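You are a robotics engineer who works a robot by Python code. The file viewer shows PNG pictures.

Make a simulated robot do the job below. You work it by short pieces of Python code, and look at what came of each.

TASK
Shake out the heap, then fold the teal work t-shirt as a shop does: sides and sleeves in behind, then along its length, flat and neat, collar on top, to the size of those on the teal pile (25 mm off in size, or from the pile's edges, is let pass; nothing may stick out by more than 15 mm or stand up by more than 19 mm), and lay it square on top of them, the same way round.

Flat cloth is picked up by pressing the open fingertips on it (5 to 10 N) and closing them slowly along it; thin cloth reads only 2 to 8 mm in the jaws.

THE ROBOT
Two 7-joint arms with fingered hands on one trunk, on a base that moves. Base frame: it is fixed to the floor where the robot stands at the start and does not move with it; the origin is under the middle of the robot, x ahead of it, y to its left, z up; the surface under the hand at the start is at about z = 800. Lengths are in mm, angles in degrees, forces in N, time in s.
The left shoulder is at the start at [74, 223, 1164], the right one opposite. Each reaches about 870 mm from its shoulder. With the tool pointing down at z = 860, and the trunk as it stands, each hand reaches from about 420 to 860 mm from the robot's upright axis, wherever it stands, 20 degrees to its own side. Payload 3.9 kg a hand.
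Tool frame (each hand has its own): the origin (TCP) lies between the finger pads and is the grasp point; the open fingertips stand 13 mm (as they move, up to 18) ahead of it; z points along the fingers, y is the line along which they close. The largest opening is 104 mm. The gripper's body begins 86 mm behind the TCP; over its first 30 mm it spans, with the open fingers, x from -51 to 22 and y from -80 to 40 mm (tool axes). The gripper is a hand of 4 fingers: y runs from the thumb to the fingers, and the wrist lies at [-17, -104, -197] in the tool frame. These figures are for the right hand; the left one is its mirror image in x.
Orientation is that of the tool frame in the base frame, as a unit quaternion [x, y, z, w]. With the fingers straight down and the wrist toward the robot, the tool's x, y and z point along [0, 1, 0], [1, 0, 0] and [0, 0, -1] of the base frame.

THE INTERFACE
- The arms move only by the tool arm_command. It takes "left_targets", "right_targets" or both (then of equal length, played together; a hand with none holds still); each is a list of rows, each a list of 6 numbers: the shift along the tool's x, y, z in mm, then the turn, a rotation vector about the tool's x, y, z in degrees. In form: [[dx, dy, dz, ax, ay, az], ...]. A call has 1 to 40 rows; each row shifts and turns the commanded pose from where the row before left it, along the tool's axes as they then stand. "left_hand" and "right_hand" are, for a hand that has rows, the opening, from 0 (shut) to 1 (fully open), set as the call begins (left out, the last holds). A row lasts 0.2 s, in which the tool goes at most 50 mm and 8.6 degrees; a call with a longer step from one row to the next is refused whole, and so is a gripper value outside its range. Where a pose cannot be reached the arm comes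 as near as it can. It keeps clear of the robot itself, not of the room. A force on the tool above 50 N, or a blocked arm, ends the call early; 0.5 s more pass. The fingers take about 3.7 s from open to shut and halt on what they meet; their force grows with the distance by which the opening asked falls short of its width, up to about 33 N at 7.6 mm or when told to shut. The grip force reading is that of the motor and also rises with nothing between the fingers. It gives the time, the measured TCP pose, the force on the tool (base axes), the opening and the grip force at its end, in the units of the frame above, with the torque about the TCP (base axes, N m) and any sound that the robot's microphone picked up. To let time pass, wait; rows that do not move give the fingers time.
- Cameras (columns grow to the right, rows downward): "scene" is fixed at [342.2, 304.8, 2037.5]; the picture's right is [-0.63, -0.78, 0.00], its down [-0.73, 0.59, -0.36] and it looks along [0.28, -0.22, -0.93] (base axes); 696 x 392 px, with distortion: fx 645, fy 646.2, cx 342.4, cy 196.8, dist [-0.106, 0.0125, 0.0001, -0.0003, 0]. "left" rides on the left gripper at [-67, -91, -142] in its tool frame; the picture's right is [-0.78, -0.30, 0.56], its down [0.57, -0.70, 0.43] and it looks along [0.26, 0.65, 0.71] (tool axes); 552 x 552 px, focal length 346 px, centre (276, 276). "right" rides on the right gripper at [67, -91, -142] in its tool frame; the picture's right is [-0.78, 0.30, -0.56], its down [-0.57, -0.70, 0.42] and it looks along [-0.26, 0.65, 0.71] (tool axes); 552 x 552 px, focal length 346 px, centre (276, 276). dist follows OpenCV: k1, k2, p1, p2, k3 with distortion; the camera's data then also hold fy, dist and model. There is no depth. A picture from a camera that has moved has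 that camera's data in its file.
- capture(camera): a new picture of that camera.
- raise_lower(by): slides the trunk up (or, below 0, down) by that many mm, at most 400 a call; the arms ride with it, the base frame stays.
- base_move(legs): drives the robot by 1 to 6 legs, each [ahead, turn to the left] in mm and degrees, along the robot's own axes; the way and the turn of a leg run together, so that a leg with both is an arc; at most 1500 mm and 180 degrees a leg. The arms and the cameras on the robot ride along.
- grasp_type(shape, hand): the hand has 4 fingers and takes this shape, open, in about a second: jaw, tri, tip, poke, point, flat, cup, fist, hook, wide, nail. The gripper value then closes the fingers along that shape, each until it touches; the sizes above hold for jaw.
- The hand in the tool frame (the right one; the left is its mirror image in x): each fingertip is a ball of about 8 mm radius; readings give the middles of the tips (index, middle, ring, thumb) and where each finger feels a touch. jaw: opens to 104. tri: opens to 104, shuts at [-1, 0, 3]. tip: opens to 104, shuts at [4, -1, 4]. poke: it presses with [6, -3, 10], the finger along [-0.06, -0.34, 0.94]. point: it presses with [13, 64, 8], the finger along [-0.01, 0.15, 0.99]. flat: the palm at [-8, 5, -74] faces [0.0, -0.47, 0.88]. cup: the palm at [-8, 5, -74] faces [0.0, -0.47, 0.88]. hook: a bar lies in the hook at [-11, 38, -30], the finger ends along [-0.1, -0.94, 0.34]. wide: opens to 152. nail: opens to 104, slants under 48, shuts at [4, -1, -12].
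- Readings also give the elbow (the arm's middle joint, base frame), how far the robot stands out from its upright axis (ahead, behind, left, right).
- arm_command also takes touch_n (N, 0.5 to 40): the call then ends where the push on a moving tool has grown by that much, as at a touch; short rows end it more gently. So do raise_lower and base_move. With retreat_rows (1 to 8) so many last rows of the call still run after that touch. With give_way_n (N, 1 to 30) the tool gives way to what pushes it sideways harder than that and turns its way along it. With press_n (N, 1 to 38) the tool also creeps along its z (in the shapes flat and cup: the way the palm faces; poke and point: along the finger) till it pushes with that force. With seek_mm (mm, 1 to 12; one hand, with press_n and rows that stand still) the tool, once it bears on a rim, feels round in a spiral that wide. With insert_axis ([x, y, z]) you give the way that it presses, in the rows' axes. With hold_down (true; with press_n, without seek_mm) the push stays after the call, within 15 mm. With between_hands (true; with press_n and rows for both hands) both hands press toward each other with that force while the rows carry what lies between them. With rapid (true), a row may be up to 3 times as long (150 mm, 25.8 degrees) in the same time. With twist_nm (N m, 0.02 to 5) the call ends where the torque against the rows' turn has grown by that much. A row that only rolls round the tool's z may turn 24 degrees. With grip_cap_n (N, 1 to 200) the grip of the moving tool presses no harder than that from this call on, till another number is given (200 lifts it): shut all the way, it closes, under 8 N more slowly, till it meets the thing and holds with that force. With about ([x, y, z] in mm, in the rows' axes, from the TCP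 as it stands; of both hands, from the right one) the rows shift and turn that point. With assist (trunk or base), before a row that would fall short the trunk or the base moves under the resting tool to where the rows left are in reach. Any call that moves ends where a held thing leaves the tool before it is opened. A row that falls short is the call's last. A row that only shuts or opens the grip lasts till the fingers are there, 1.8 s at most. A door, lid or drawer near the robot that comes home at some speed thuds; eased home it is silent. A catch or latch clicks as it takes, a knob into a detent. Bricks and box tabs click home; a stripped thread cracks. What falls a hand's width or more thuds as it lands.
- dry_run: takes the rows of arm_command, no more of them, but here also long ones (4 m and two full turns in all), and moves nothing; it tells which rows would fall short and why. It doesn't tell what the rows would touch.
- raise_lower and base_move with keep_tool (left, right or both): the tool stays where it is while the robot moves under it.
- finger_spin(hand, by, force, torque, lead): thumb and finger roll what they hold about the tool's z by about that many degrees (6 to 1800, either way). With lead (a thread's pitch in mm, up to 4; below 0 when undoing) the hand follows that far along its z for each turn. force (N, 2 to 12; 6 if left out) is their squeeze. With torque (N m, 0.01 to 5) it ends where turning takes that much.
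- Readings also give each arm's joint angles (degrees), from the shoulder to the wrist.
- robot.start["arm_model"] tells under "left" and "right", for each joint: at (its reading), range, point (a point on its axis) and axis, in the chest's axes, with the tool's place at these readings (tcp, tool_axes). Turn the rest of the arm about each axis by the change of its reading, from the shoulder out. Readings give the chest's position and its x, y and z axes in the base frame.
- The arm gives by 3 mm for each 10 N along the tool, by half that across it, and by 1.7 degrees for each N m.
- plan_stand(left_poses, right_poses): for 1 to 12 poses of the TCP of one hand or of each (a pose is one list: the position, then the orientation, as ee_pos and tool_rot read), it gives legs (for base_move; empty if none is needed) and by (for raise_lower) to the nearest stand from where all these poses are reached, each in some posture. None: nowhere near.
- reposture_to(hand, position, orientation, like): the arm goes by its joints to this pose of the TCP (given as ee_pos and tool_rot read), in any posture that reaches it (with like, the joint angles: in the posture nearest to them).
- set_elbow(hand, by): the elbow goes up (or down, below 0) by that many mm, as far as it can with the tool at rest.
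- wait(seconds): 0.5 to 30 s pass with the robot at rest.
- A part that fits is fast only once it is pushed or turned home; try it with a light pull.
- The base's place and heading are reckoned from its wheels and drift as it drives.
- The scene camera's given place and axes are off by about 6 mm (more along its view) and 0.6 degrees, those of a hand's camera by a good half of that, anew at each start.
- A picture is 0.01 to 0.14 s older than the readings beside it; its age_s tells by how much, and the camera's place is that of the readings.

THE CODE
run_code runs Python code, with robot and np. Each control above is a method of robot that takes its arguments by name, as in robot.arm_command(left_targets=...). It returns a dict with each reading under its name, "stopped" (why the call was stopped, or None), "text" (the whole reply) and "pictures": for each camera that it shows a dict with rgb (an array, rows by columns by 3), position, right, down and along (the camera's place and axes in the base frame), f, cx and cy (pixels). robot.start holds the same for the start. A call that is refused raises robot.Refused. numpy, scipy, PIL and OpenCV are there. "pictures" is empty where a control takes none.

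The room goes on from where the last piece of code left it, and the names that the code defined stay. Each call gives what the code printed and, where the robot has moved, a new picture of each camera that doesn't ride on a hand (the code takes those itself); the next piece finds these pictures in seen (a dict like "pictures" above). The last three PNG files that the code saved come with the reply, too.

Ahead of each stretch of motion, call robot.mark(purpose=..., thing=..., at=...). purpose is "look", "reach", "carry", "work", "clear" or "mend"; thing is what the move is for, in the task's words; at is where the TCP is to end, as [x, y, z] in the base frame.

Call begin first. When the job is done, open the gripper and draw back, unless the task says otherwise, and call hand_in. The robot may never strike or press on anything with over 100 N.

Request:
begin()

```text
The code runs in /workdir/runs/start0.
time: 0.0
left_ee_pos: [444.8, 327.9, 1067.3]
left_tool_rot: [0.705, 0.709, -0.004, -0.001]
left_wrist_force: [0.0, 0.0, 0.0]
left_wrist_torque: [0.0, 0.0, 0.0]
left_grip_width: 103.7
left_grip_force: 0.0
left_shape: jaw
left_fingertips: [[-11.8, 59.0, 3.3], [11.8, 59.9, 3.8], [35.1, 60.3, 0.8], [0.0, -60.2, 1.7]]
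left_joint angles: [11.0, 48.1, 18.5, 142.3, 54.2, -111.3, 32.0]
left_elbow: [148.0, 441.9, 987.2]
right_ee_pos: [591.3, -131.6, 1014.0]
right_tool_rot: [0.707, 0.707, -0.004, 0.0]
right_wrist_force: [0.0, 0.0, 0.0]
right_wrist_torque: [0.0, 0.0, 0.0]
right_grip_width: 103.7
right_grip_force: 0.1
right_shape: jaw
right_fingertips: [[12.5, 58.8, 3.4], [-11.6, 59.9, 3.2], [-34.7, 58.3, 0.9], [0.1, -60.0, 1.4]]
right_joint angles: [44.1, 41.9, -32.3, 117.6, 35.7, -98.5, 53.4]
right_elbow: [290.2, -374.9, 1032.2]
trunk travel left (down, up): [-616.0, 324.0]
robot x, y, heading: [0.0, -1.0, 0.4]
stands out: [670.0, 240.0, 520.0, 450.0]
chest position: [0.0, 0.2, 1163.1]
chest axes: [[1.0, 0.0, -0.0002], [0.0, 1.0, -0.0001], [0.0002, 0.0001, 1.0]]
at 0 s; pictures: scene
```

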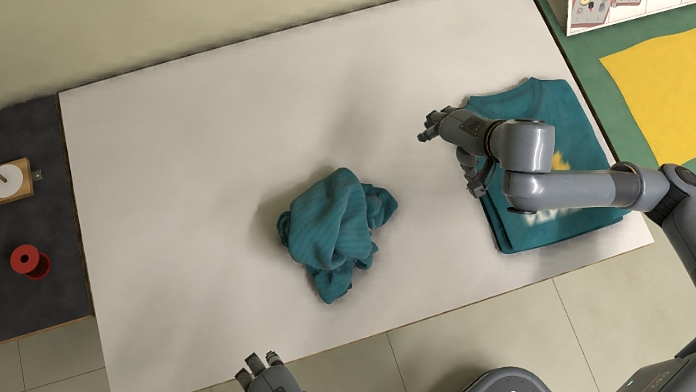

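```python
import numpy as np, cv2, json
from PIL import Image
s=robot.start
print(s.keys())
for k,v in s['pictures'].items():
    print(k,{a:(b if a!='rgb' else b.shape) for a,b in v.items()})
print(json.dumps(s['arm_model'],default=lambda x: np.array(x).tolist()))
for c in ['left','right','scene']:
    r=robot.capture(camera=c)
    p=r['pictures'][c]
    print(c,{a:(b if a!='rgb' else b.shape) for a,b in p.items()})
    im=Image.fromarray(p['rgb'])
    if c=='scene': im=im.resize((1392,784),Image.LANCZOS)
    im.save(c+'.png')
```

```text
dict_keys(['stopped', 'text', 'time', 'left_ee_pos', 'left_tool_rot', 'left_wrist_force', 'left_wrist_torque', 'left_grip_width', 'left_grip_force', 'left_shape', 'left_fingertips', 'left_joint angles', 'left_elbow', 'right_ee_pos', 'right_tool_rot', 'right_wrist_force', 'right_wrist_torque', 'right_grip_width', 'right_grip_force', 'right_shape', 'right_fingertips', 'right_joint angles', 'right_elbow', 'trunk travel left (down, up)', 'robot x, y, heading', 'stands out', 'chest position', 'chest axes', 'pictures', 'arm_model'])
scene {'position': array([ 342.2,  304.8, 2037.5]), 'right': array([-0.6288, -0.7776,  0.    ]), 'down': array([-0.7262,  0.5872, -0.3574]), 'along': array([ 0.2779, -0.2247, -0.934 ]), 'f': 645.0, 'cx': 342.4, 'cy': 196.8, 'fy': 646.2, 'dist': array([-1.06e-01,  1.25e-02,  1.00e-04, -3.00e-04,  0.00e+00]), 'model': 'radial', 'age_s': 0.111, 'rgb': (392, 696, 3)}
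right {'position': array([ 501.1,  -63.7, 1157.2]), 'right': array([ 0.2973, -0.7732,  0.5603]), 'down': array([-0.7035, -0.5741, -0.419 ]), 'along': array([ 0.6456, -0.2696, -0.7145]), 'f': 345.5, 'cx': 276.0, 'cy': 276.0, 'age_s': 0.087, 'rgb': (552, 552, 3)}
left {'position': array([ 355.3,  261.8, 1210.3]), 'right': array([-0.2973, -0.7787, -0.5526]), 'down': array([-0.7054,  0.5691, -0.4225]), 'along': array([ 0.6435,  0.2642, -0.7184]), 'f': 345.5, 'cx': 276.0, 'cy': 276.0, 'age_s': 0.086, 'rgb': (552, 552, 3)}
{"left": {"at": [11.01, 48.15, 18.52, 142.31, 54.15, -111.28, 31.97], "range": [[-66.0, 170.0], [-23.0, 147.0], [-147.0, 147.0], [2.0, 144.0], [-164.0, 164.0], [-115.0, 115.0], [-172.0, 172.0]], "point": [[69.8, 153.5, 0.1], [73.7, 222.9, 0.5], [88.0, 287.1, -56.1], [147.9, 441.7, -176.0], [218.0, 405.6, -94.8], [341.2, 344.8, 101.7], [374.1, 344.8, 57.5]], "axis": [[0.0, -0.9553, -0.2956], [0.9816, -0.0565, 0.1827], [-0.1639, -0.7403, 0.652], [0.4051, -0.6532, -0.6397], [-0.4202, 0.4884, -0.7648], [-0.4209, -0.8515, -0.3126], [-0.5966, 0.0003, 0.8025]], "slides": [false, false, false, false, false, false, false], "tcp": [444.5, 327.8, -95.5], "tool_axes": [[-0.0047, 1.0, -0.0039], [1.0, 0.0047, -0.0065], [-0.0065, -0.0039, -1.0]]}, "right": {"at": [44.11, 41.94, -32.29, 117.56, 35.65, -98.47, 53.4], "range": [[-66.0, 170.0], [-23.0, 147.0], [-147.0, 147.0], [2.0, 144.0], [-164.0, 164.0], [-115.0, 115.0], [-172.0, 172.0]], "point": [[69.8, -153.6, 0.1], [84.1, -221.4, 5.6], [138.9, -272.8, -37.7], [289.6, -375.2, -130.8], [358.7, -295.8, -89.5], [487.2, -147.6, 48.4], [520.1, -147.8, 4.3]], "axis": [[0.0, -0.9554, 0.2954], [-0.7179, -0.2056, -0.6651], [0.6322, -0.5927, -0.4991], [0.137, -0.5485, 0.8249], [0.3837, 0.7971, 0.4663], [0.6436, -0.5929, 0.484], [0.5985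, -0.0042, -0.8011]], "slides": [false, false, false, false, false, false, false], "tcp": [590.8, -131.9, -148.7], "tool_axes": [[-0.0007, 1.0, -0.0058], [1.0, 0.0007, -0.0041], [-0.0041, -0.0058, -1.0]]}}
left {'position': array([ 355.3,  261.8, 1210.3]), 'right': array([-0.2973, -0.7787, -0.5526]), 'down': array([-0.7054,  0.5691, -0.4225]), 'along': array([ 0.6435,  0.2642, -0.7184]), 'f': 345.5, 'cx': 276.0, 'cy': 276.0, 'age_s': 0.086, 'rgb': (552, 552, 3)}
right {'position': array([ 501.1,  -63.7, 1157.2]), 'right': array([ 0.2973, -0.7732,  0.5603]), 'down': array([-0.7035, -0.5741, -0.419 ]), 'along': array([ 0.6456, -0.2696, -0.7145]), 'f': 345.5, 'cx': 276.0, 'cy': 276.0, 'age_s': 0.087, 'rgb': (552, 552, 3)}
scene {'position': array([ 342.2,  304.8, 2037.5]), 'right': array([-0.6288, -0.7776,  0.    ]), 'down': array([-0.7262,  0.5872, -0.3574]), 'along': array([ 0.2779, -0.2247, -0.934 ]), 'f': 645.0, 'cx': 342.4, 'cy': 196.8, 'fy': 646.2, 'dist': array([-1.06e-01,  1.25e-02,  1.00e-04, -3.00e-04,  0.00e+00]), 'model': 'radial', 'age_s': 0.111, 'rgb': (392, 696, 3)}
at 0 s; pictures: left.png, right.png, scene.png
```

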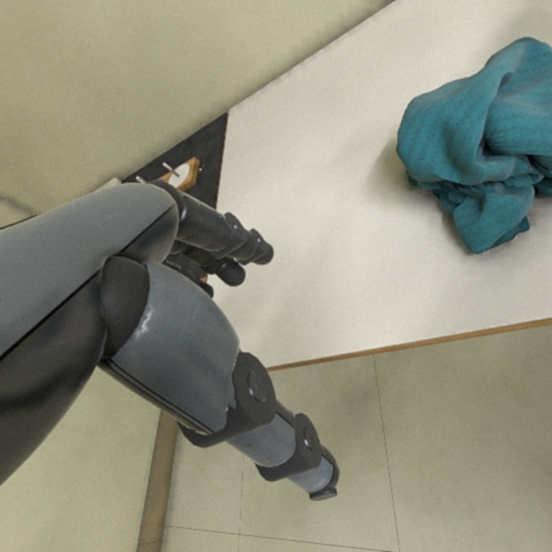

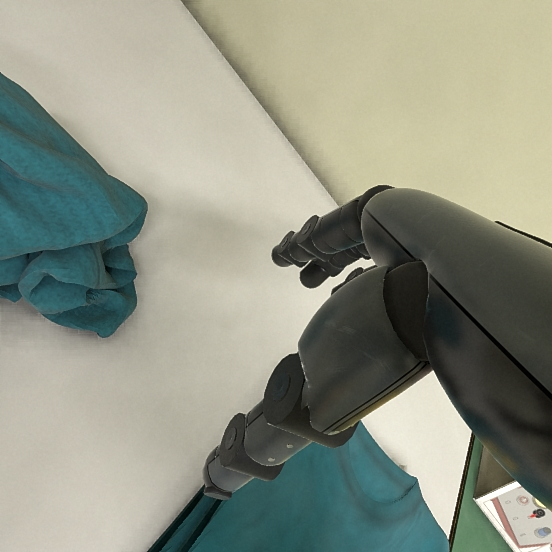

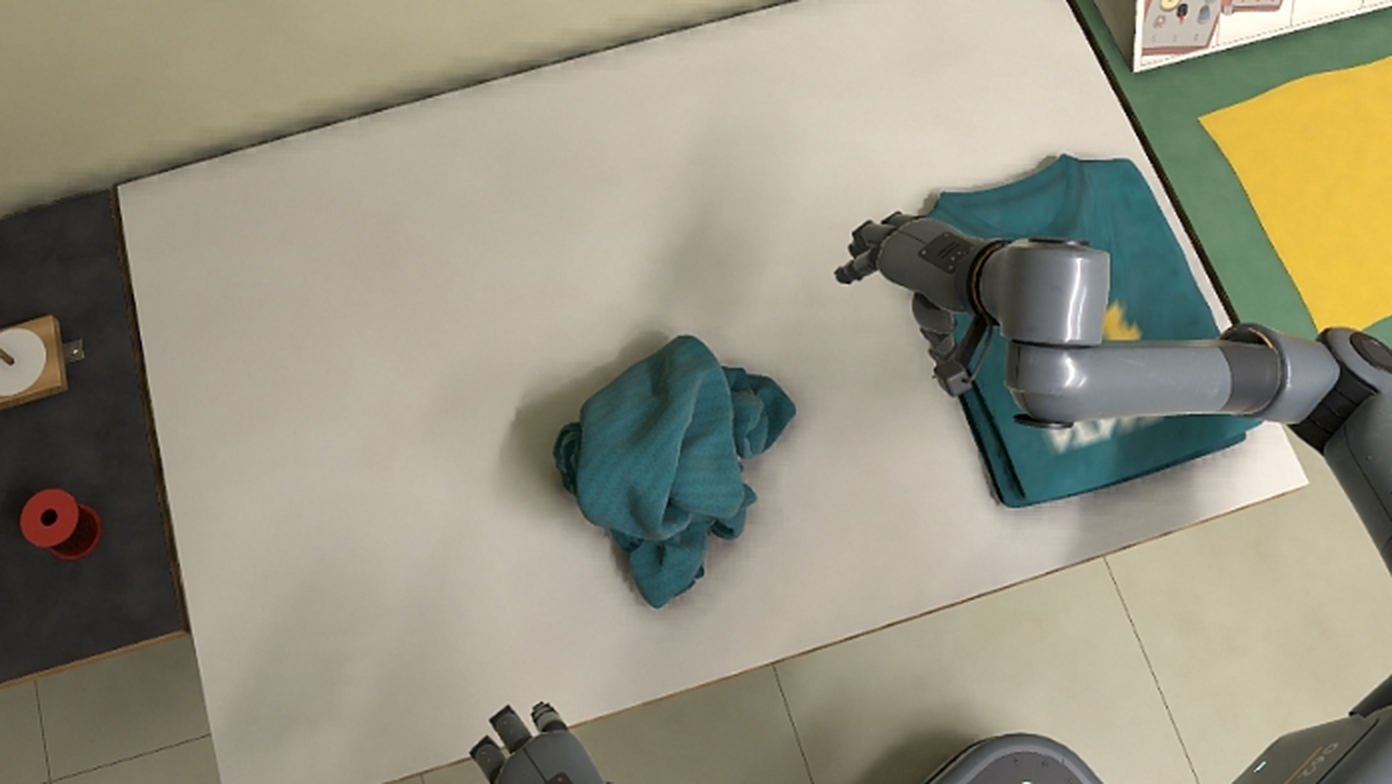

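```python
from scipy.spatial.transform import Rotation as Rot
def proj(p,P):
    P=np.asarray(P,float); d=P-p['position']
    x=d@p['right']; y=d@p['down']; z=d@p['along']
    x=x/z; y=y/z
    if 'dist' in p and p['dist'] is not None:
        k1,k2,p1,p2,k3=p['dist']; r2=x*x+y*y
        k=1+k1*r2+k2*r2*r2+k3*r2**3
        x,y=x*k+2*p1*x*y+p2*(r2+2*x*x), y*k+p1*(r2+2*y*y)+2*p2*x*y
    u=p['f']*x+p['cx']; v=p.get('fy',p['f'])*y+p['cy']
    u=np.where(z>0,u,-1e4)
    return np.stack([u,v],-1)
def ray(p,u,v):
    K=np.array([[p['f'],0,p['cx']],[0,p.get('fy',p['f']),p['cy']],[0,0,1]])
    d=np.array(p.get('dist',np.zeros(5)),float)
    x,y=cv2.undistortPoints(np.array([[[u,v]]],float),K,d)[0,0]
    r=x*p['right']+y*p['down']+p['along']
    return r/np.linalg.norm(r)
def unp(p,u,v,z=800):
    r=ray(p,u,v); t=(z-p['position'][2])/r[2]
    return p['position']+t*r
def tri(obs):
    A=np.zeros((3,3));b=np.zeros(3)
    for p,u,v in obs:
        r=ray(p,u,v);M=np.eye(3)-np.outer(r,r);A+=M;b+=M@p['position']
    X=np.linalg.solve(A,b)
    return X,[np.round(proj(p,X)-[u,v],1) for p,u,v in obs]
S0=robot.capture(camera='scene')['pictures']['scene']
L0=robot.capture(camera='left')['pictures']['left']
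R0=robot.capture(camera='right')['pictures']['right']
for n,(u,v) in dict(farleft=(117,185),nearright=(1308,484),nearedge=(600,716),leftedge=(222,783),faredge=(790,2),rightedge=(1068,2),pileNL=(1005,506),pileNR=(1262,425),pileFR=(1133,160),pileFL=(940,194),heap=(670,450)).items():
    print(n,unp(S0,u/2-.25,v/2-.25).round())
print(tri([(S0,58.3,92.3),(L0,228,111)]))
print(tri([(S0,328,303),(L0,476,253)]))
print(tri([(S0,397,205),(R0,103,337)]))
```

```text
farleft [1307.  346.  800.]
nearright [ 232. -428.  800.]
nearedge [509. 274. 800.]
leftedge [680. 592. 800.]
faredge [1016. -399.  800.]
rightedge [ 812. -660.  800.]
pileNL [ 416. -167.  800.]
pileNR [ 306. -438.  800.]
pileFR [ 613. -561.  800.]
pileFL [ 717. -359.  800.]
heap [673.  57. 800.]
(array([1303.83406634,  350.25832715,  802.52470444]), [array([-1.7,  1.5]), array([ 1.2, -1.5])])
(array([554.21283188, 172.3339921 , 820.96722972]), [array([-1.5,  0.6]), array([ 3. , -1.1])])
(array([617.98748805, -59.36345709, 827.49243089]), [array([0.3, 1. ]), array([ 2. , -1.4])])
at 0 s; pictures: none, as the robot has not moved
```

```python
TH=np.radians(-21.4)
EX=np.array([np.cos(TH),np.sin(TH),0]);EY=np.array([-np.sin(TH),np.cos(TH),0]);EZ=np.array([0,0,1.])
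RT=np.stack([EX,EY,EZ],1)
def T2B(P): return np.asarray(P,float)@RT.T
def B2T(P): return np.asarray(P,float)@RT
def top(p,z=800,X=(300,1130),Y=(-380,860),s=1.0,name='top.png',grid=100,gain=1.0,pts=None):
    xs=np.arange(X[1],X[0],-1/s);ys=np.arange(Y[1],Y[0],-1/s)
    XX,YY=np.meshgrid(xs,ys,indexing='ij')
    P=T2B(np.stack([XX,YY,np.full_like(XX,z)],-1))
    uv=proj(p,P).astype(np.float32)
    im=cv2.remap(p['rgb'],uv[...,0],uv[...,1],cv2.INTER_CUBIC)
    im=np.clip(im.astype(float)*gain,0,255).astype(np.uint8)
    if grid:
        ov=im.copy()
        for x in range(int(np.ceil(X[0]/grid))*grid,X[1],grid):
            r=int(round((X[1]-x)*s));cv2.line(ov,(0,r),(im.shape[1],r),(255,255,0),1)
        for y in range(int(np.ceil(Y[0]/grid))*grid,Y[1],grid):
            c=int(round((Y[1]-y)*s));cv2.line(ov,(c,0),(c,im.shape[0]),(255,255,0),1)
        im=cv2.addWeighted(ov,0.3,im,0.7,0)
        for x in range(int(np.ceil(X[0]/grid))*grid,X[1],grid):
            r=int(round((X[1]-x)*s));cv2.putText(im,str(x),(2,r-2),0,0.45,(255,0,0),1)
        for y in range(int(np.ceil(Y[0]/grid))*grid,Y[1],grid):
            c=int(round((Y[1]-y)*s));cv2.putText(im,str(y),(c+2,12),0,0.45,(255,0,0),1)
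    if pts is not None:
        for q in pts: cv2.circle(im,(int(round((Y[1]-q[1])*s)),int(round((X[1]-q[0])*s))),4,(255,0,255),1)
    if name: Image.fromarray(im).save(name)
    return im
def avg(c,n=6):
    ps=[robot.capture(camera=c)['pictures'][c] for i in range(n)]
    p=dict(ps[-1]);p['rgb']=np.mean([q['rgb'].astype(float) for q in ps],0).round().astype(np.uint8)
    return p
def zoom(p,box,k,name,gain=1.0,gamma=1.0):
    im=p['rgb'][box[1]:box[3],box[0]:box[2]]
    im=cv2.resize(im,None,fx=k,fy=k,interpolation=cv2.INTER_CUBIC)
    im=np.clip(255*(im/255.*gain)**gamma,0,255).astype(np.uint8)
    Image.fromarray(im).save(name);return im
S0=avg('scene')
top(S0)
zoom(S0,(260,150,420,320),6,'z1.png',1.6)
zoom(S0,(440,60,660,270),5,'z2.png',1.4);
```

```text
at 0 s; pictures: top.png, z1.png, z2.png
```

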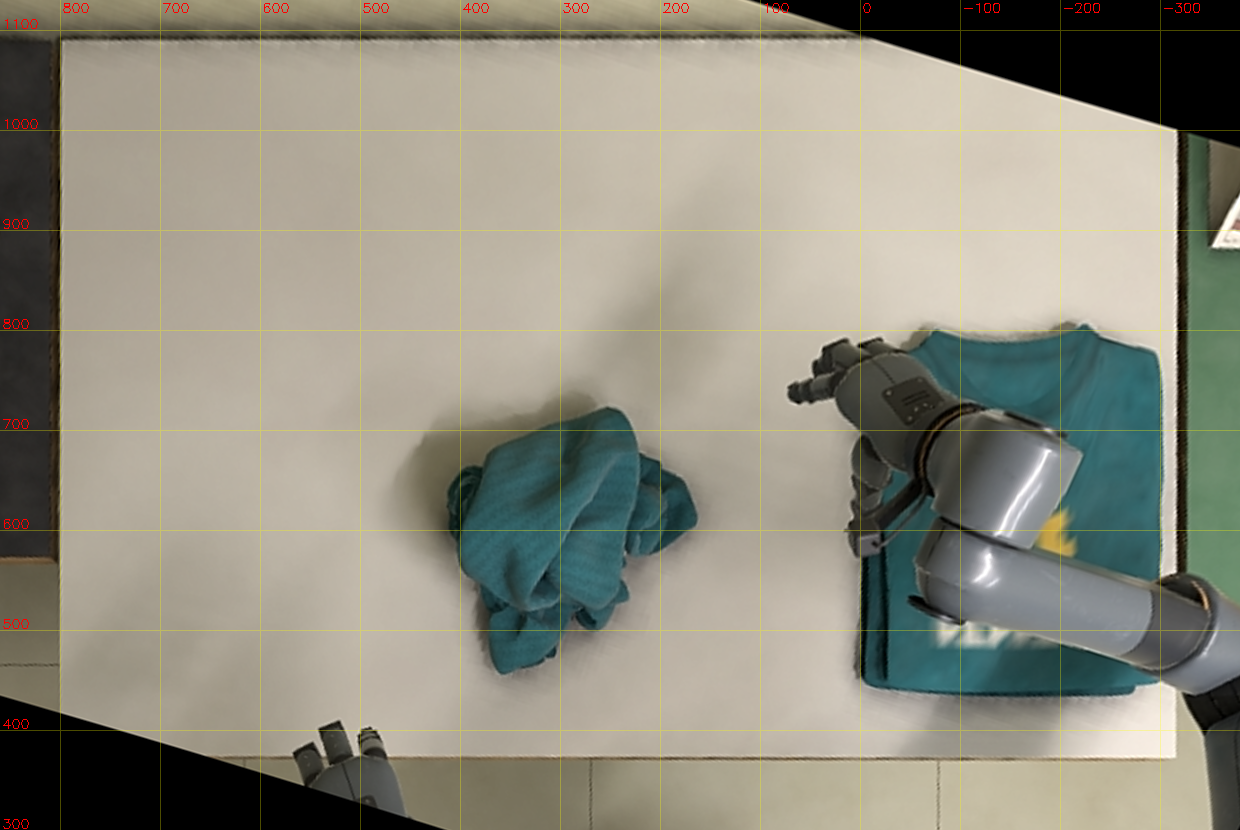

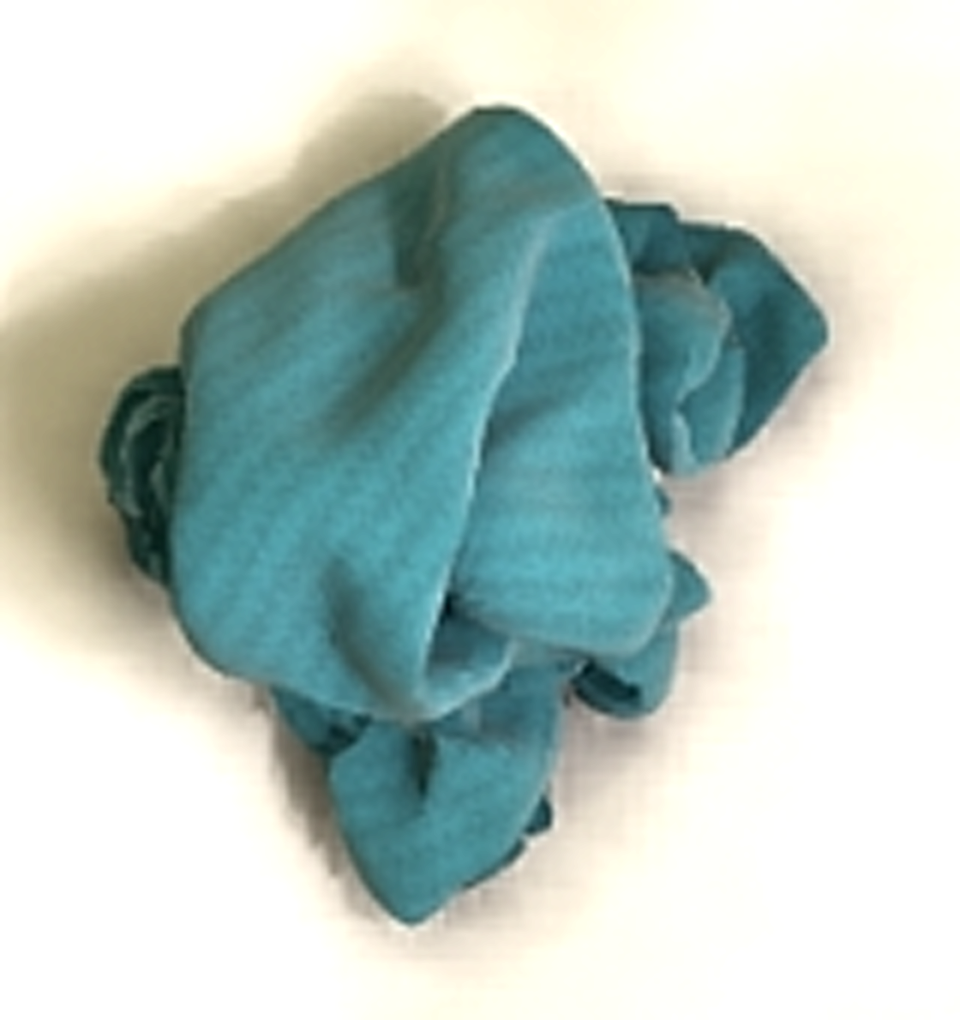

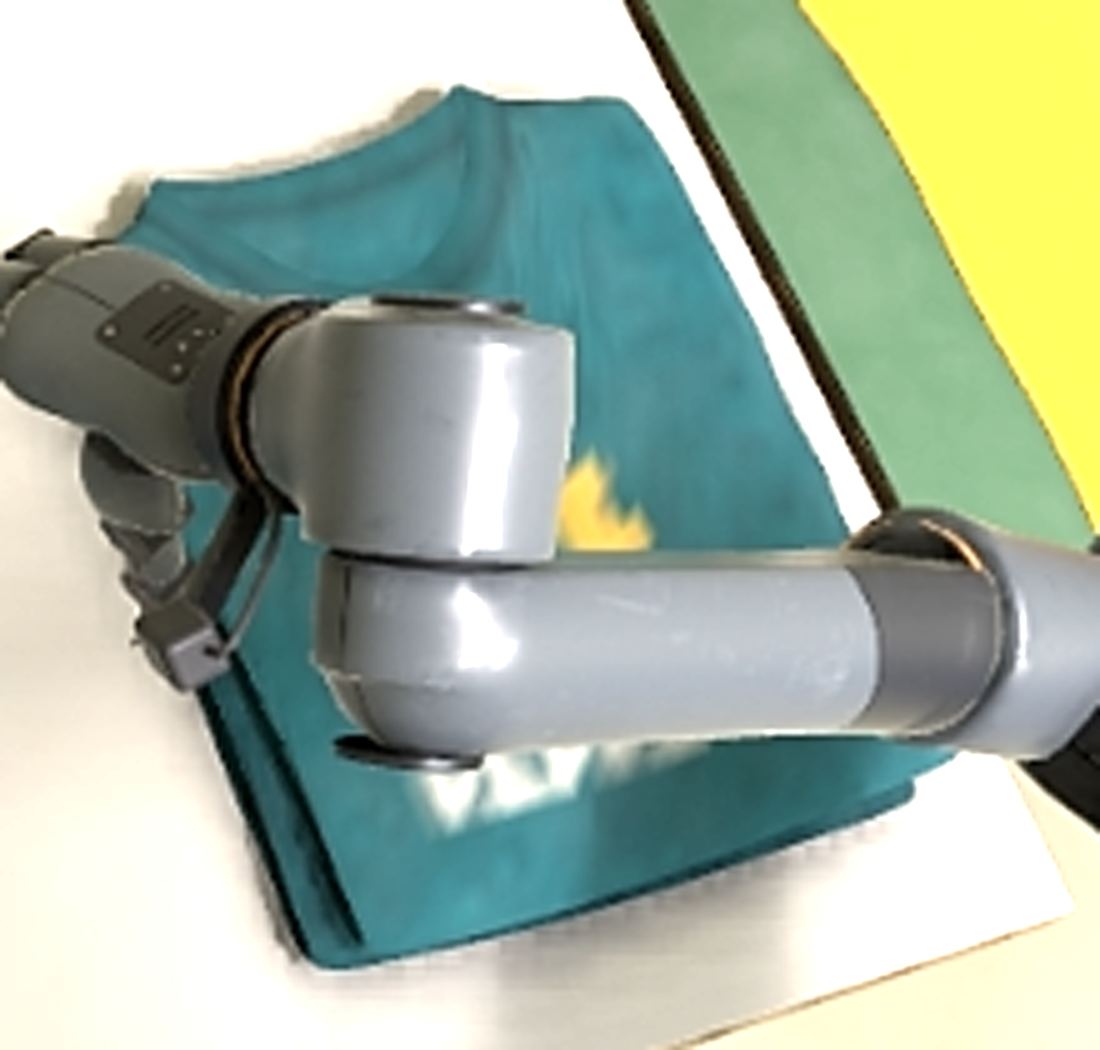

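```python
L0=avg('left');R0=avg('right')
for uv in [(178,420),(160,550),(140,550),(158,420)]:
    print(uv,B2T(unp(L0,*uv,z=0)).round(),B2T(unp(L0,*uv,z=80)).round())
for z in (200,300,400):
    print(z,unp(S0,505,367,z).round(),unp(S0,465,390,z).round(),unp(S0,550,390,z).round())
print('cam',B2T(S0['position']))
zoom(L0,(380,20,552,270),4,'z1.png',1.6)
zoom(R0,(0,60,200,360),3,'z2.png',1.6)
top(L0,z=0,X=(-200,1200),Y=(-200,1800),s=0.5,name='top.png',grid=200);
help(robot.arm_command)
print([m for m in dir(robot) if not m.startswith('_')])
```

```text
(178, 420) [ 466. 1736.    0.] [ 450. 1646.   80.]
(160, 550) [ -23. 1735.    0.] [  -6. 1645.   80.]
(140, 550) [ -34. 1857.    0.] [ -16. 1759.   80.]
(158, 420) [ 475. 1881.    0.] [ 459. 1781.   80.]
200 [ 205. -171.  200.] [230. -42. 200.] [  77. -226.  200.]
300 [ 212. -145.  300.] [237. -23. 300.] [  91. -197.  300.]
400 [ 220. -119.  400.] [243.  -4. 400.] [ 106. -168.  400.]
cam [ 207.39285632  408.64664828 2037.5       ]
Help on function call in module __main__:

call(**given)

['Refused', 'start']
at 0 s; pictures: z1.png, z2.png, top.png
```

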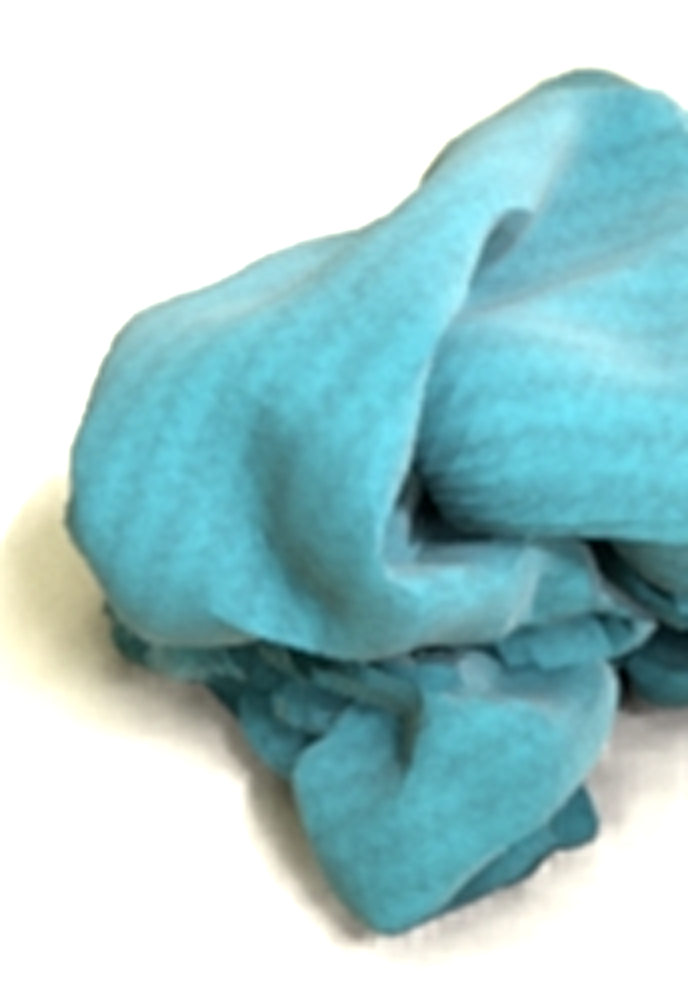

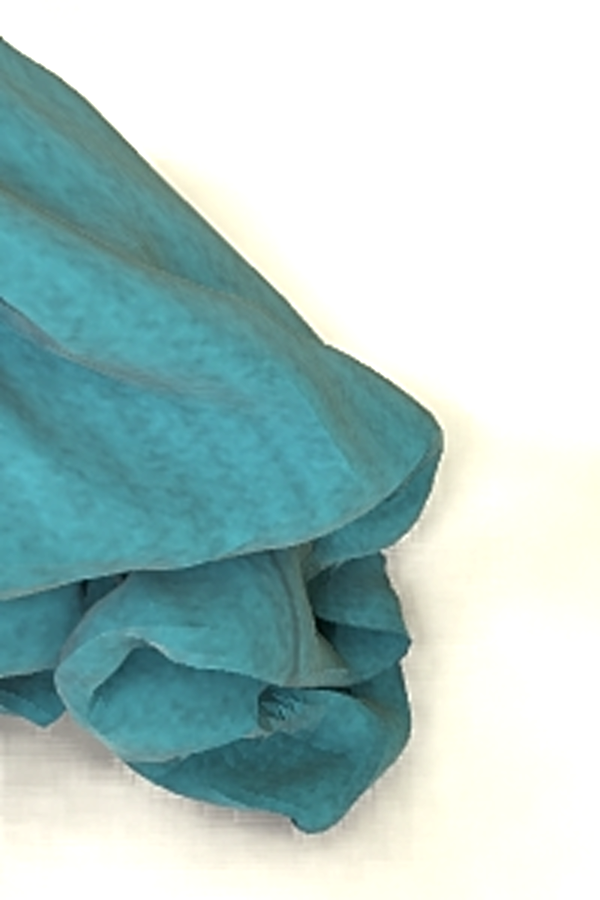

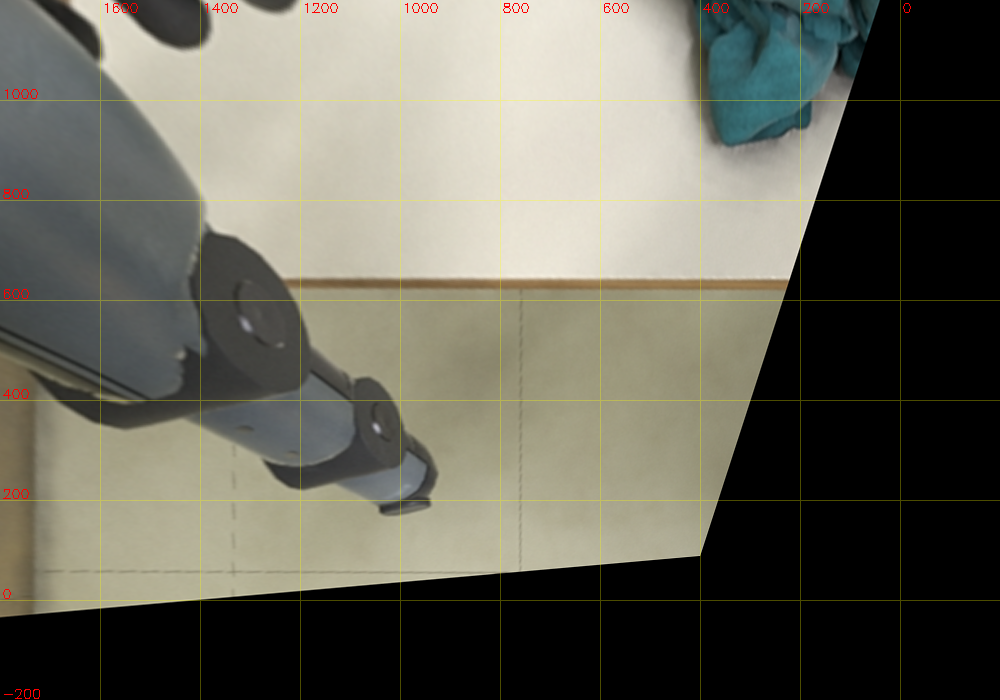

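```python
ST={'r':robot.start}
def upd(r):
    ST['r']=r
    return r
def pose(h,r=None):
    r=r or ST['r']
    return B2T(r[h+'_ee_pos']), RT.T@Rot.from_quat(r[h+'_tool_rot']).as_matrix()
def show(r=None):
    r=r or ST['r']
    print('t',r['time'],'stopped',r['stopped'])
    for h in ('left','right'):
        p,R=pose(h,r)
        print(h,p.round(1),'z',R[:,2].round(2),'y',R[:,1].round(2),'F',B2T(r[h+'_wrist_force']).round(1),'w',r[h+'_grip_width'],'gf',r[h+'_grip_force'],'q',np.round(r[h+'_joint angles']).astype(int).tolist())
    b=r['robot x, y, heading'];print('base',B2T([b[0],b[1],0])[:2].round(1),round(b[2]+21.4,1),'chest z',r['chest position'][2])
robot.mark(purpose='reach',thing='heap (teal work t-shirt)',at=T2B([600,300,1000]).tolist())
r=upd(robot.base_move(legs=[[0,62.2],[383,0],[0,-84.0]]))
show();print(r['text'])
```

```text
t 8.9 stopped None
left [ 509.3  708.4 1066.7] z [-0.01 -0.   -1.  ] y [ 1.   -0.01 -0.01] F [-0.1 -0.2 -0.1] w 103.7 gf 0.1 q [11, 48, 18, 142, 54, -111, 32]
right [ 650.1  246.3 1014.2] z [-0.   -0.01 -1.  ] y [ 1.   -0.01 -0.  ] F [-0.1 -0.1  0. ] w 103.7 gf 0.0 q [44, 42, -32, 118, 36, -98, 53]
base [ 59.7 386.7] -0.6 chest z 1162.9
time: 8.9
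left_ee_pos: [732.7, 473.7, 1066.7]
left_tool_rot: [0.828, 0.561, -0.004, -0.002]
left_wrist_force: [-0.2, -0.1, -0.1]
left_wrist_torque: [0.01, -0.04, 0.02]
left_grip_width: 103.7
left_grip_force: 0.1
left_shape: jaw
left_fingertips: [[-11.8, 59.0, 3.3], [11.8, 59.9, 3.8], [35.1, 60.3, 0.8], [0.0, -60.2, 1.7]]
left_joint angles: [11.0, 48.2, 18.5, 142.3, 54.1, -111.2, 32.0]
left_elbow: [499.9, 690.7, 986.8]
right_ee_pos: [695.1, -7.9, 1014.2]
right_tool_rot: [0.829, 0.559, -0.004, 0.0]
right_wrist_force: [-0.1, -0.1, 0.0]
right_wrist_torque: [0.02, -0.01, 0.01]
right_grip_width: 103.7
right_grip_force: 0.0
right_shape: jaw
right_fingertips: [[12.5, 58.8, 3.4], [-11.6, 59.9, 3.2], [-35.1, 60.8, -0.4], [0.1, -60.0, 1.4]]
right_joint angles: [44.1, 41.9, -32.2, 117.5, 35.6, -98.4, 53.3]
right_elbow: [324.0, -120.0, 1032.1]
trunk travel left (down, up): [-616.0, 324.0]
robot x, y, heading: [196.7, 338.3, -22.0]
stands out: [670.0, 240.0, 520.0, 450.0]
chest position: [197.2, 337.2, 1162.9]
chest axes: [[0.9265, -0.3764, -0.0001], [0.3764, 0.9265, -0.0004], [0.0002, 0.0004, 1.0]]
at 9 s; pictures: scene
```

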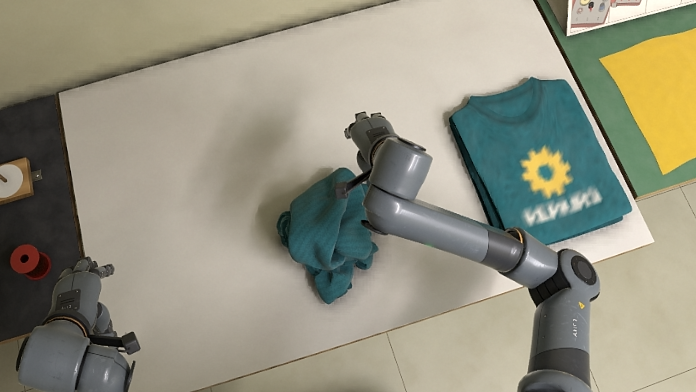

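```python
S1=avg('scene',10);L1=avg('left');R1=avg('right')
top(S1,z=830,X=(380,860),Y=(-360,60),s=2,name='top.png',grid=50,gain=1.3)
zoom(L1,(0,0,552,552),2,'z1.png',1.2)
zoom(R1,(0,0,552,552),2,'z2.png',1.4);
```

```text
at 9 s; pictures: top.png, z1.png, z2.png
```

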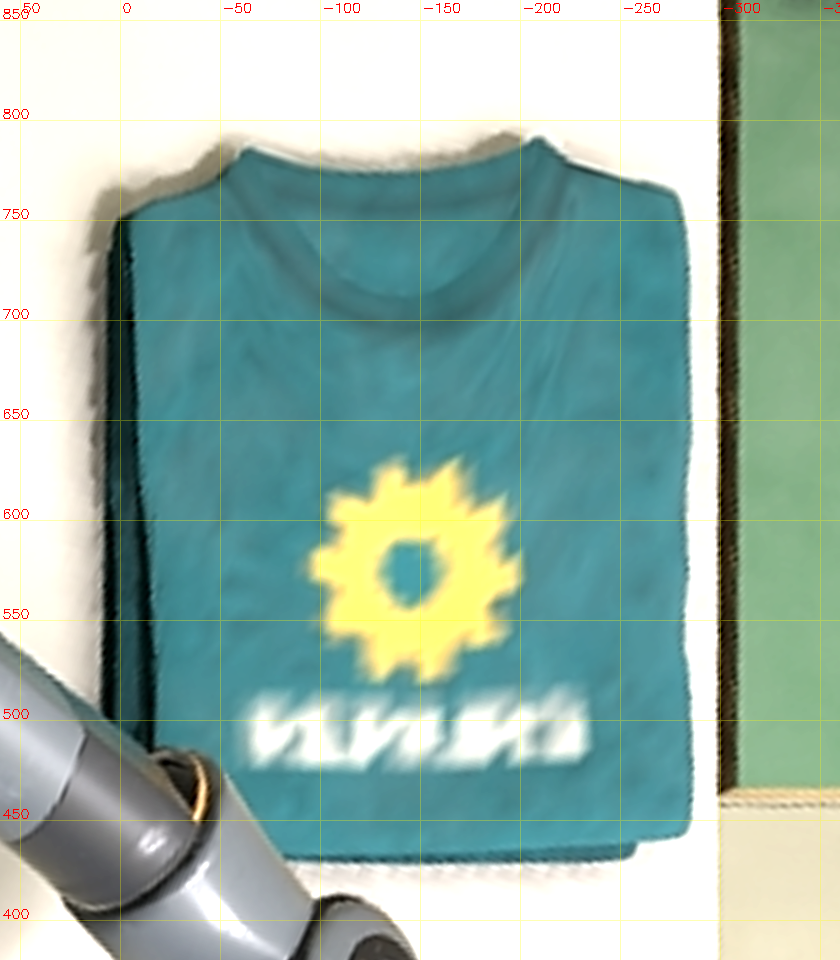

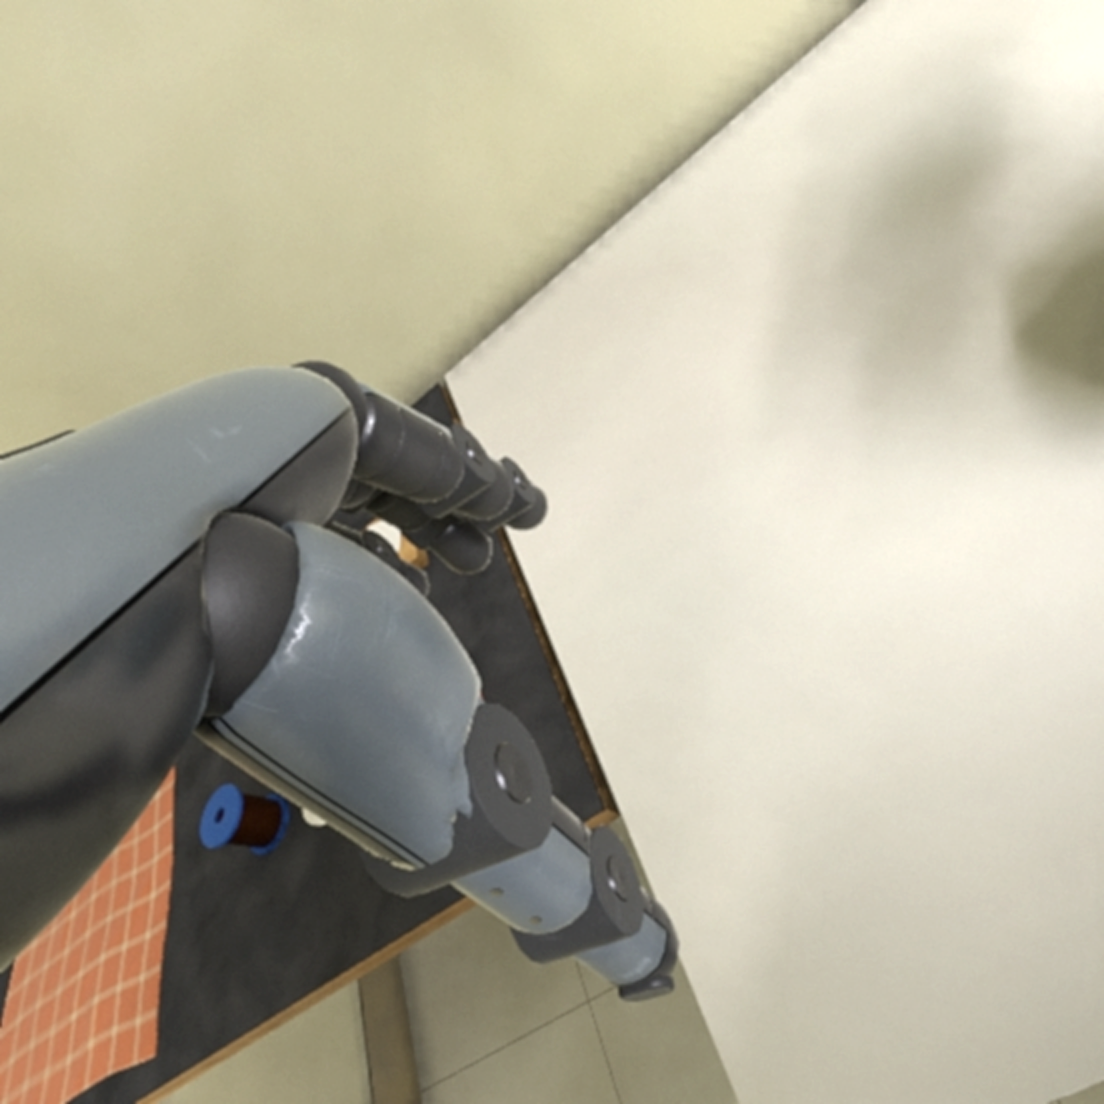

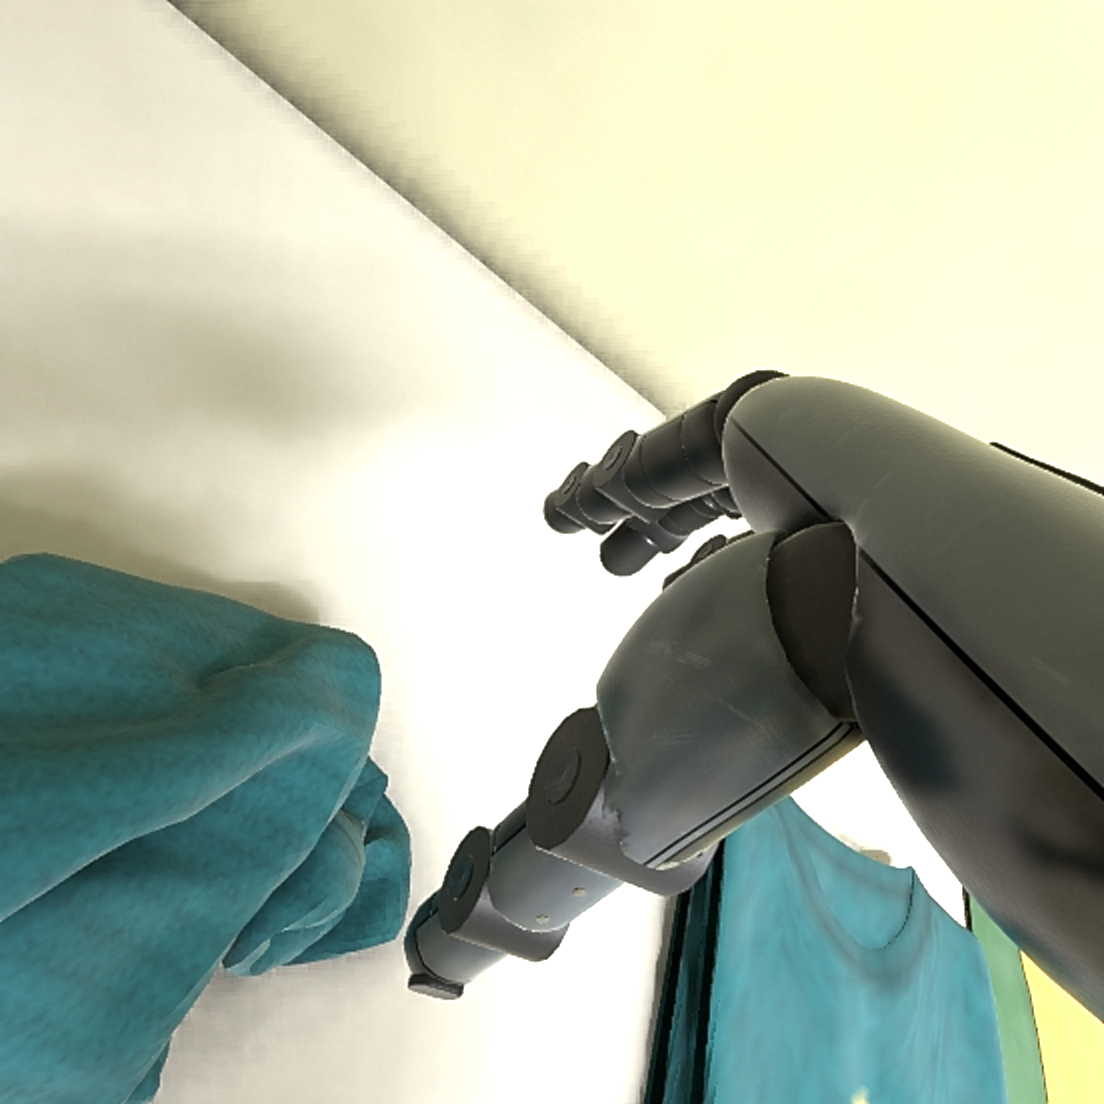

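```python
for n,p,uv in [('L farleft corner',L1,(222,187)),('L far',L1,(432,0)),('L left edge',L1,(368,551)),('L left edge',L1,(309,406)),('L near',L1,(529,551)),('R far',R1,(84,0)),('R far',R1,(333,207))]:
    print(n,B2T(unp(p,*uv)).round(1))
for n,uv in dict(farleft=(117,185),nearright=(1308,484),nearedge=(600,716),leftedge=(222,783),faredge=(790,2),rightedge=(1068,2)).items():
    print('S',n,B2T(unp(S0,uv[0]/2-.25,uv[1]/2-.25)).round(1))
# pile collar tip (right) and corner
a=proj(S1,T2B([791,-209,830]));b=proj(S1,T2B([763,-278,830]))
X,e=tri([(S1,*a),(R1,455.5,433.5)]);print(B2T(X).round(1),e)
X,e=tri([(S1,*a),(R0,416,477)]);print(B2T(X).round(1),e)
X,e=tri([(S1,*b),(R1,487,468)]);print(B2T(X).round(1),e)
X,e=tri([(R1,455.5,433.5),(R0,416,477)]);print(B2T(X).round(1),e)
for p in (S1,):
    im=cv2.resize(p['rgb'],None,fx=2,fy=2,interpolation=cv2.INTER_CUBIC)
    for h in ('left','right'):
        q,R=pose(h)
        for t in ST['r'][h+'_fingertips']:
            u=proj(p,T2B(q+R@np.array(t)))*2+.5
            cv2.circle(im,(int(u[0]),int(u[1])),5,(255,0,0),1)
    Image.fromarray(im).save('z1.png')
```

```text
L farleft corner [1102.5  821.8  800. ]
L far [1110.8  282.4  800. ]
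L left edge [421.5 816.8 800. ]
L left edge [574.6 819.  800. ]
L near [380.8 684.8 800. ]
R far [1103.3  628.6  800. ]
R far [1112.3  121.5  800. ]
S farleft [1090.7  798.5  800. ]
S nearright [ 371.9 -314.   800. ]
S nearedge [373.6 440.5 800. ]
S leftedge [417.6 799.3 800. ]
S faredge [ 1.0916e+03 -3.0000e-01  8.0000e+02]
S rightedge [ 996.4 -318.2  800. ]
[ 815.9 -221.1  804.2] [array([-2.7, -4.5]), array([-0.7,  7.6])]
[ 798.6 -214.3  817. ] [array([-0.8, -0.3]), array([0.3, 1.6])]
[ 786.5 -288.5  811.2] [array([-2.9, -5.5]), array([-0.9,  9.2])]
[ 843.1 -257.   777.7] [array([-2.4,  1.9]), array([ 3.4, -1.4])]
at 9 s; pictures: z1.png
```

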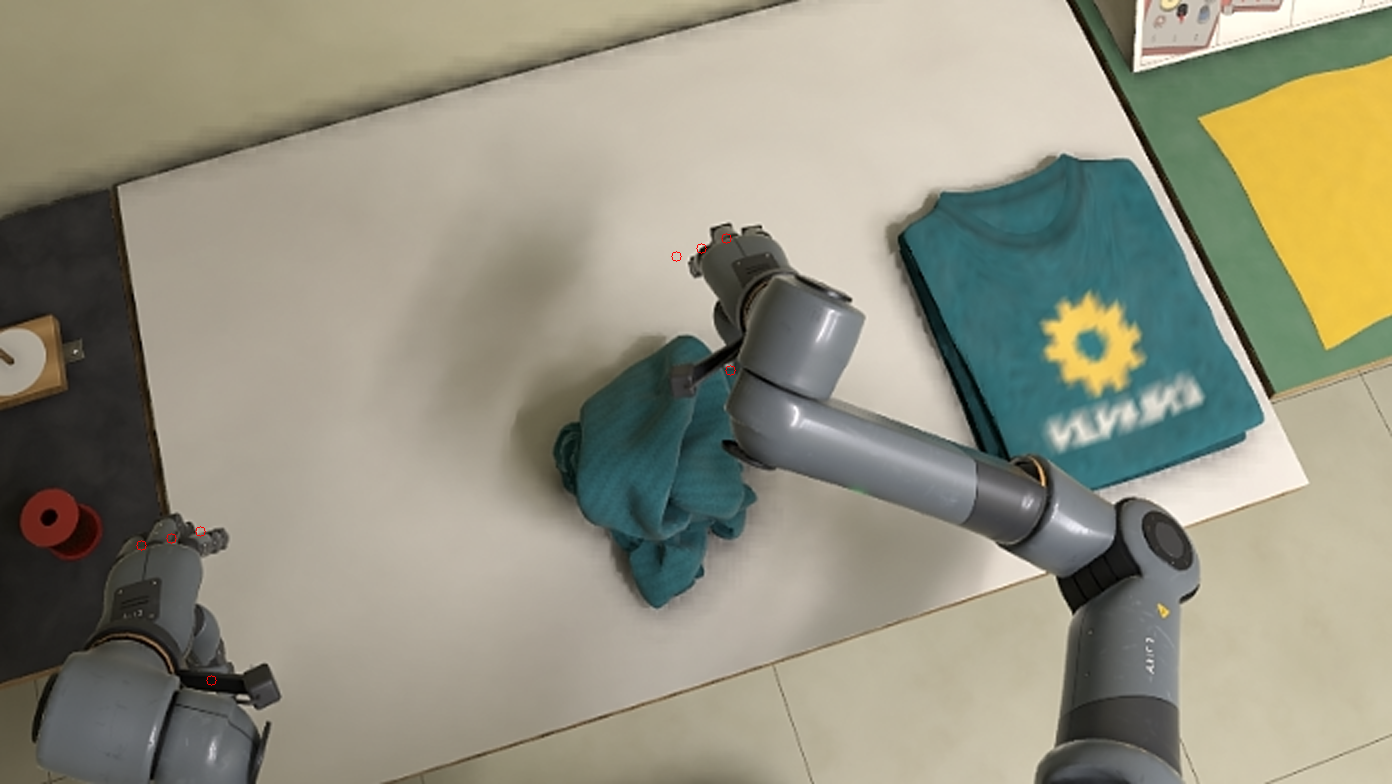

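```python
def Rz(d): return Rot.from_euler('z',d,degrees=True).as_matrix()
def Ry(d): return Rot.from_euler('y',d,degrees=True).as_matrix()
def Rx(d): return Rot.from_euler('x',d,degrees=True).as_matrix()
CORR={}
def setcorr(deg,c,d):
    R=Rz(deg);c=np.array([c[0],c[1],0.]);CORR['R']=R;CORR['t']=c-R@c+np.array([d[0],d[1],0.])
setcorr(-0.6,(740,750),(-10,-20))
def O2W(P): return B2T(P)@CORR['R'].T+CORR['t']
def W2O(P): return T2B((np.asarray(P,float)-CORR['t'])@CORR['R'])
def pose(h,r=None):
    r=r or ST['r']
    return O2W(r[h+'_ee_pos']), CORR['R']@RT.T@Rot.from_quat(r[h+'_tool_rot']).as_matrix()
def fixcam(p):
    q=dict(p);M=RT@CORR['R']@RT.T
    q['position']=T2B(O2W(p['position']))
    for k in('right','down','along'): q[k]=M@p[k]
    q['raw']={k:p[k] for k in('position','right','down','along')}
    return q
def cam(c,n=5):
    p=avg(c,n)
    return p if c=='scene' else fixcam(p)
def W(p,u,v,z=800): return B2T(unp(p,u,v,z))
def PW(p,P): return proj(p,T2B(P))
def triW(obs):
    X,e=tri(obs);return B2T(X).round(1),e
def show(r=None):
    r=r or ST['r']
    print('t',r['time'],'stopped',r['stopped'])
    for h in ('left','right'):
        p,R=pose(h,r)
        print(h,p.round(1),'z',R[:,2].round(2),'y',R[:,1].round(2),'F',B2T(r[h+'_wrist_force']).round(1),'w',r[h+'_grip_width'],'gf',r[h+'_grip_force'],'q',np.round(r[h+'_joint angles']).astype(int).tolist())
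    b=r['robot x, y, heading'];print('base',O2W([b[0],b[1],0])[:2].round(1),round(b[2]+21.4+np.degrees(np.arctan2(CORR['R'][1,0],CORR['R'][0,0])),1),'chest z',r['chest position'][2])
RD=np.array([[0,1,0],[1,0,0],[0,0,-1.]])
def ori(yaw=0,pitch=0,roll=0):
    # pitch>0: fingers point forward (away from wrist); roll about the horizontal closing line
    return Rz(yaw)@Ry(-pitch)@Rx(roll)@RD
def mark(purpose,thing,at): robot.mark(purpose=purpose,thing=thing,at=[float(x) for x in W2O(at)])
def torows(h,poses):
    p,R=pose(h);rows=[]
    for q,Q in poses:
        rows.append([float(x) for x in np.r_[R.T@(np.asarray(q)-p),Rot.from_matrix(R.T@Q).as_rotvec(degrees=True)]]);p,R=np.asarray(q,float),Q
    return rows
from scipy.spatial.transform import Slerp
from scipy.interpolate import PchipInterpolator
def plan(wps,step=40,astep=7.5,ease=True,nmin=1):
    # wps: {hand:[(pos,R or None),...]} equal counts; smooth path through them
    K={}
    for h,w in wps.items():
        p,R=pose(h);ps=[p];Rs=[R]
        for q,Q in w: ps.append(np.asarray(q,float) if q is not None else ps[-1]);Rs.append(Q if Q is not None else Rs[-1])
        K[h]=(np.array(ps),Rot.from_matrix(np.array(Rs)))
    m=len(next(iter(K.values()))[0])
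    seg=np.full(m-1,1e-3)
    for ps,Rs in K.values():
        seg=np.maximum(seg,np.linalg.norm(np.diff(ps,axis=0),axis=1)/step)
        seg=np.maximum(seg,np.degrees((Rs[:-1].inv()*Rs[1:]).magnitude())/astep)
    t=np.r_[0,np.cumsum(seg)]
    n=max(nmin,int(np.ceil(t[-1]))+(1 if ease else 0))
    while True:
        w=np.ones(n)
        if ease and n>=3: w[0]=.55;w[-1]=.45
        s=np.minimum(np.cumsum(w)/w.sum()*t[-1],t[-1])
        out={};ok=True
        for h,(ps,Rs) in K.items():
            P=PchipInterpolator(t,ps)(s);Q=Slerp(t,Rs)(s).as_matrix()
            out[h]=list(zip(P,Q));rw=np.array(torows(h,out[h]))
            if np.linalg.norm(rw[:,:3],axis=1).max()>49.5 or np.linalg.norm(rw[:,3:],axis=1).max()>8.5: ok=False
        if ok: return out
        n+=1
def play(P,lh=None,rh=None,hold=0,dry=False,**kw):
    n=len(next(iter(P.values())))
    if dry:
        a={h+'_targets':torows(h,P[h][::int(np.ceil(n/40))] if n>40 else P[h]) for h in P}
        d=robot.dry_run(**a);print(d['text'][:1500]);return d
    rows={h:torows(h,P[h])+[[0.]*6]*hold for h in P};n+=hold
    for i in range(0,n,40):
        a={h+'_targets':rows[h][i:i+40] for h in P}
        if lh is not None: a['left_hand']=lh
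        if rh is not None: a['right_hand']=rh
        r=upd(robot.arm_command(**a,**kw))
        if r['stopped']: print('STOP',r['stopped']);break
    return r
def go(L=None,R=None,step=40,astep=7.5,ease=True,nmin=1,**kw):
    w={}
    if L is not None: w['left']=L
    if R is not None: w['right']=R
    return play(plan(w,step,astep,ease,nmin),**kw)
def enh(p,box,k,name):
    im=p['rgb'][box[1]:box[3],box[0]:box[2]]
    im=cv2.resize(im,None,fx=k,fy=k,interpolation=cv2.INTER_CUBIC)
    g=im[...,1].astype(float)*.5+im[...,2]*.5
    m=(im[...,1].astype(int)-im[...,0])>12
    lo,hi=np.percentile(g[m],[1,99.7]) if m.sum()>100 else (0,255)
    out=np.clip((im.astype(float)-lo*.5)/(hi-lo*.5)*250,0,255).astype(np.uint8)
    Image.fromarray(out).save(name);return out
R1=fixcam(R1);L1=fixcam(L1)
a=PW(S1,[791,-209,830]);print(triW([(S1,*a),(R1,455.5,433.5)]))
a=PW(S1,[763,-278,830]);print(triW([(S1,*a),(R1,487,468)]))
enh(R0,(0,200,160,350),6,'z1.png');enh(R1,(80,340,230,500),6,'z2.png');show()
```

```text
(array([ 792.8, -210.9,  826.2]), [array([-0.,  0.]), array([0., 0.])])
(array([ 764.7, -276.9,  831.9]), [array([-0.5, -1. ]), array([-0.2,  1.7])])
t 8.9 stopped None
left [ 498.9  690.8 1066.7] z [-0.01 -0.   -1.  ] y [ 1.   -0.02 -0.01] F [-0.1 -0.2 -0.1] w 103.7 gf 0.1 q [11, 48, 18, 142, 54, -111, 32]
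right [ 634.8  227.2 1014.2] z [-0.   -0.01 -1.  ] y [ 1.   -0.02 -0.  ] F [-0.1 -0.1  0. ] w 103.7 gf 0.0 q [44, 42, -32, 118, 36, -98, 53]
base [ 45.9 373.9] -1.2 chest z 1162.9
at 9 s; pictures: z1.png, z2.png
```

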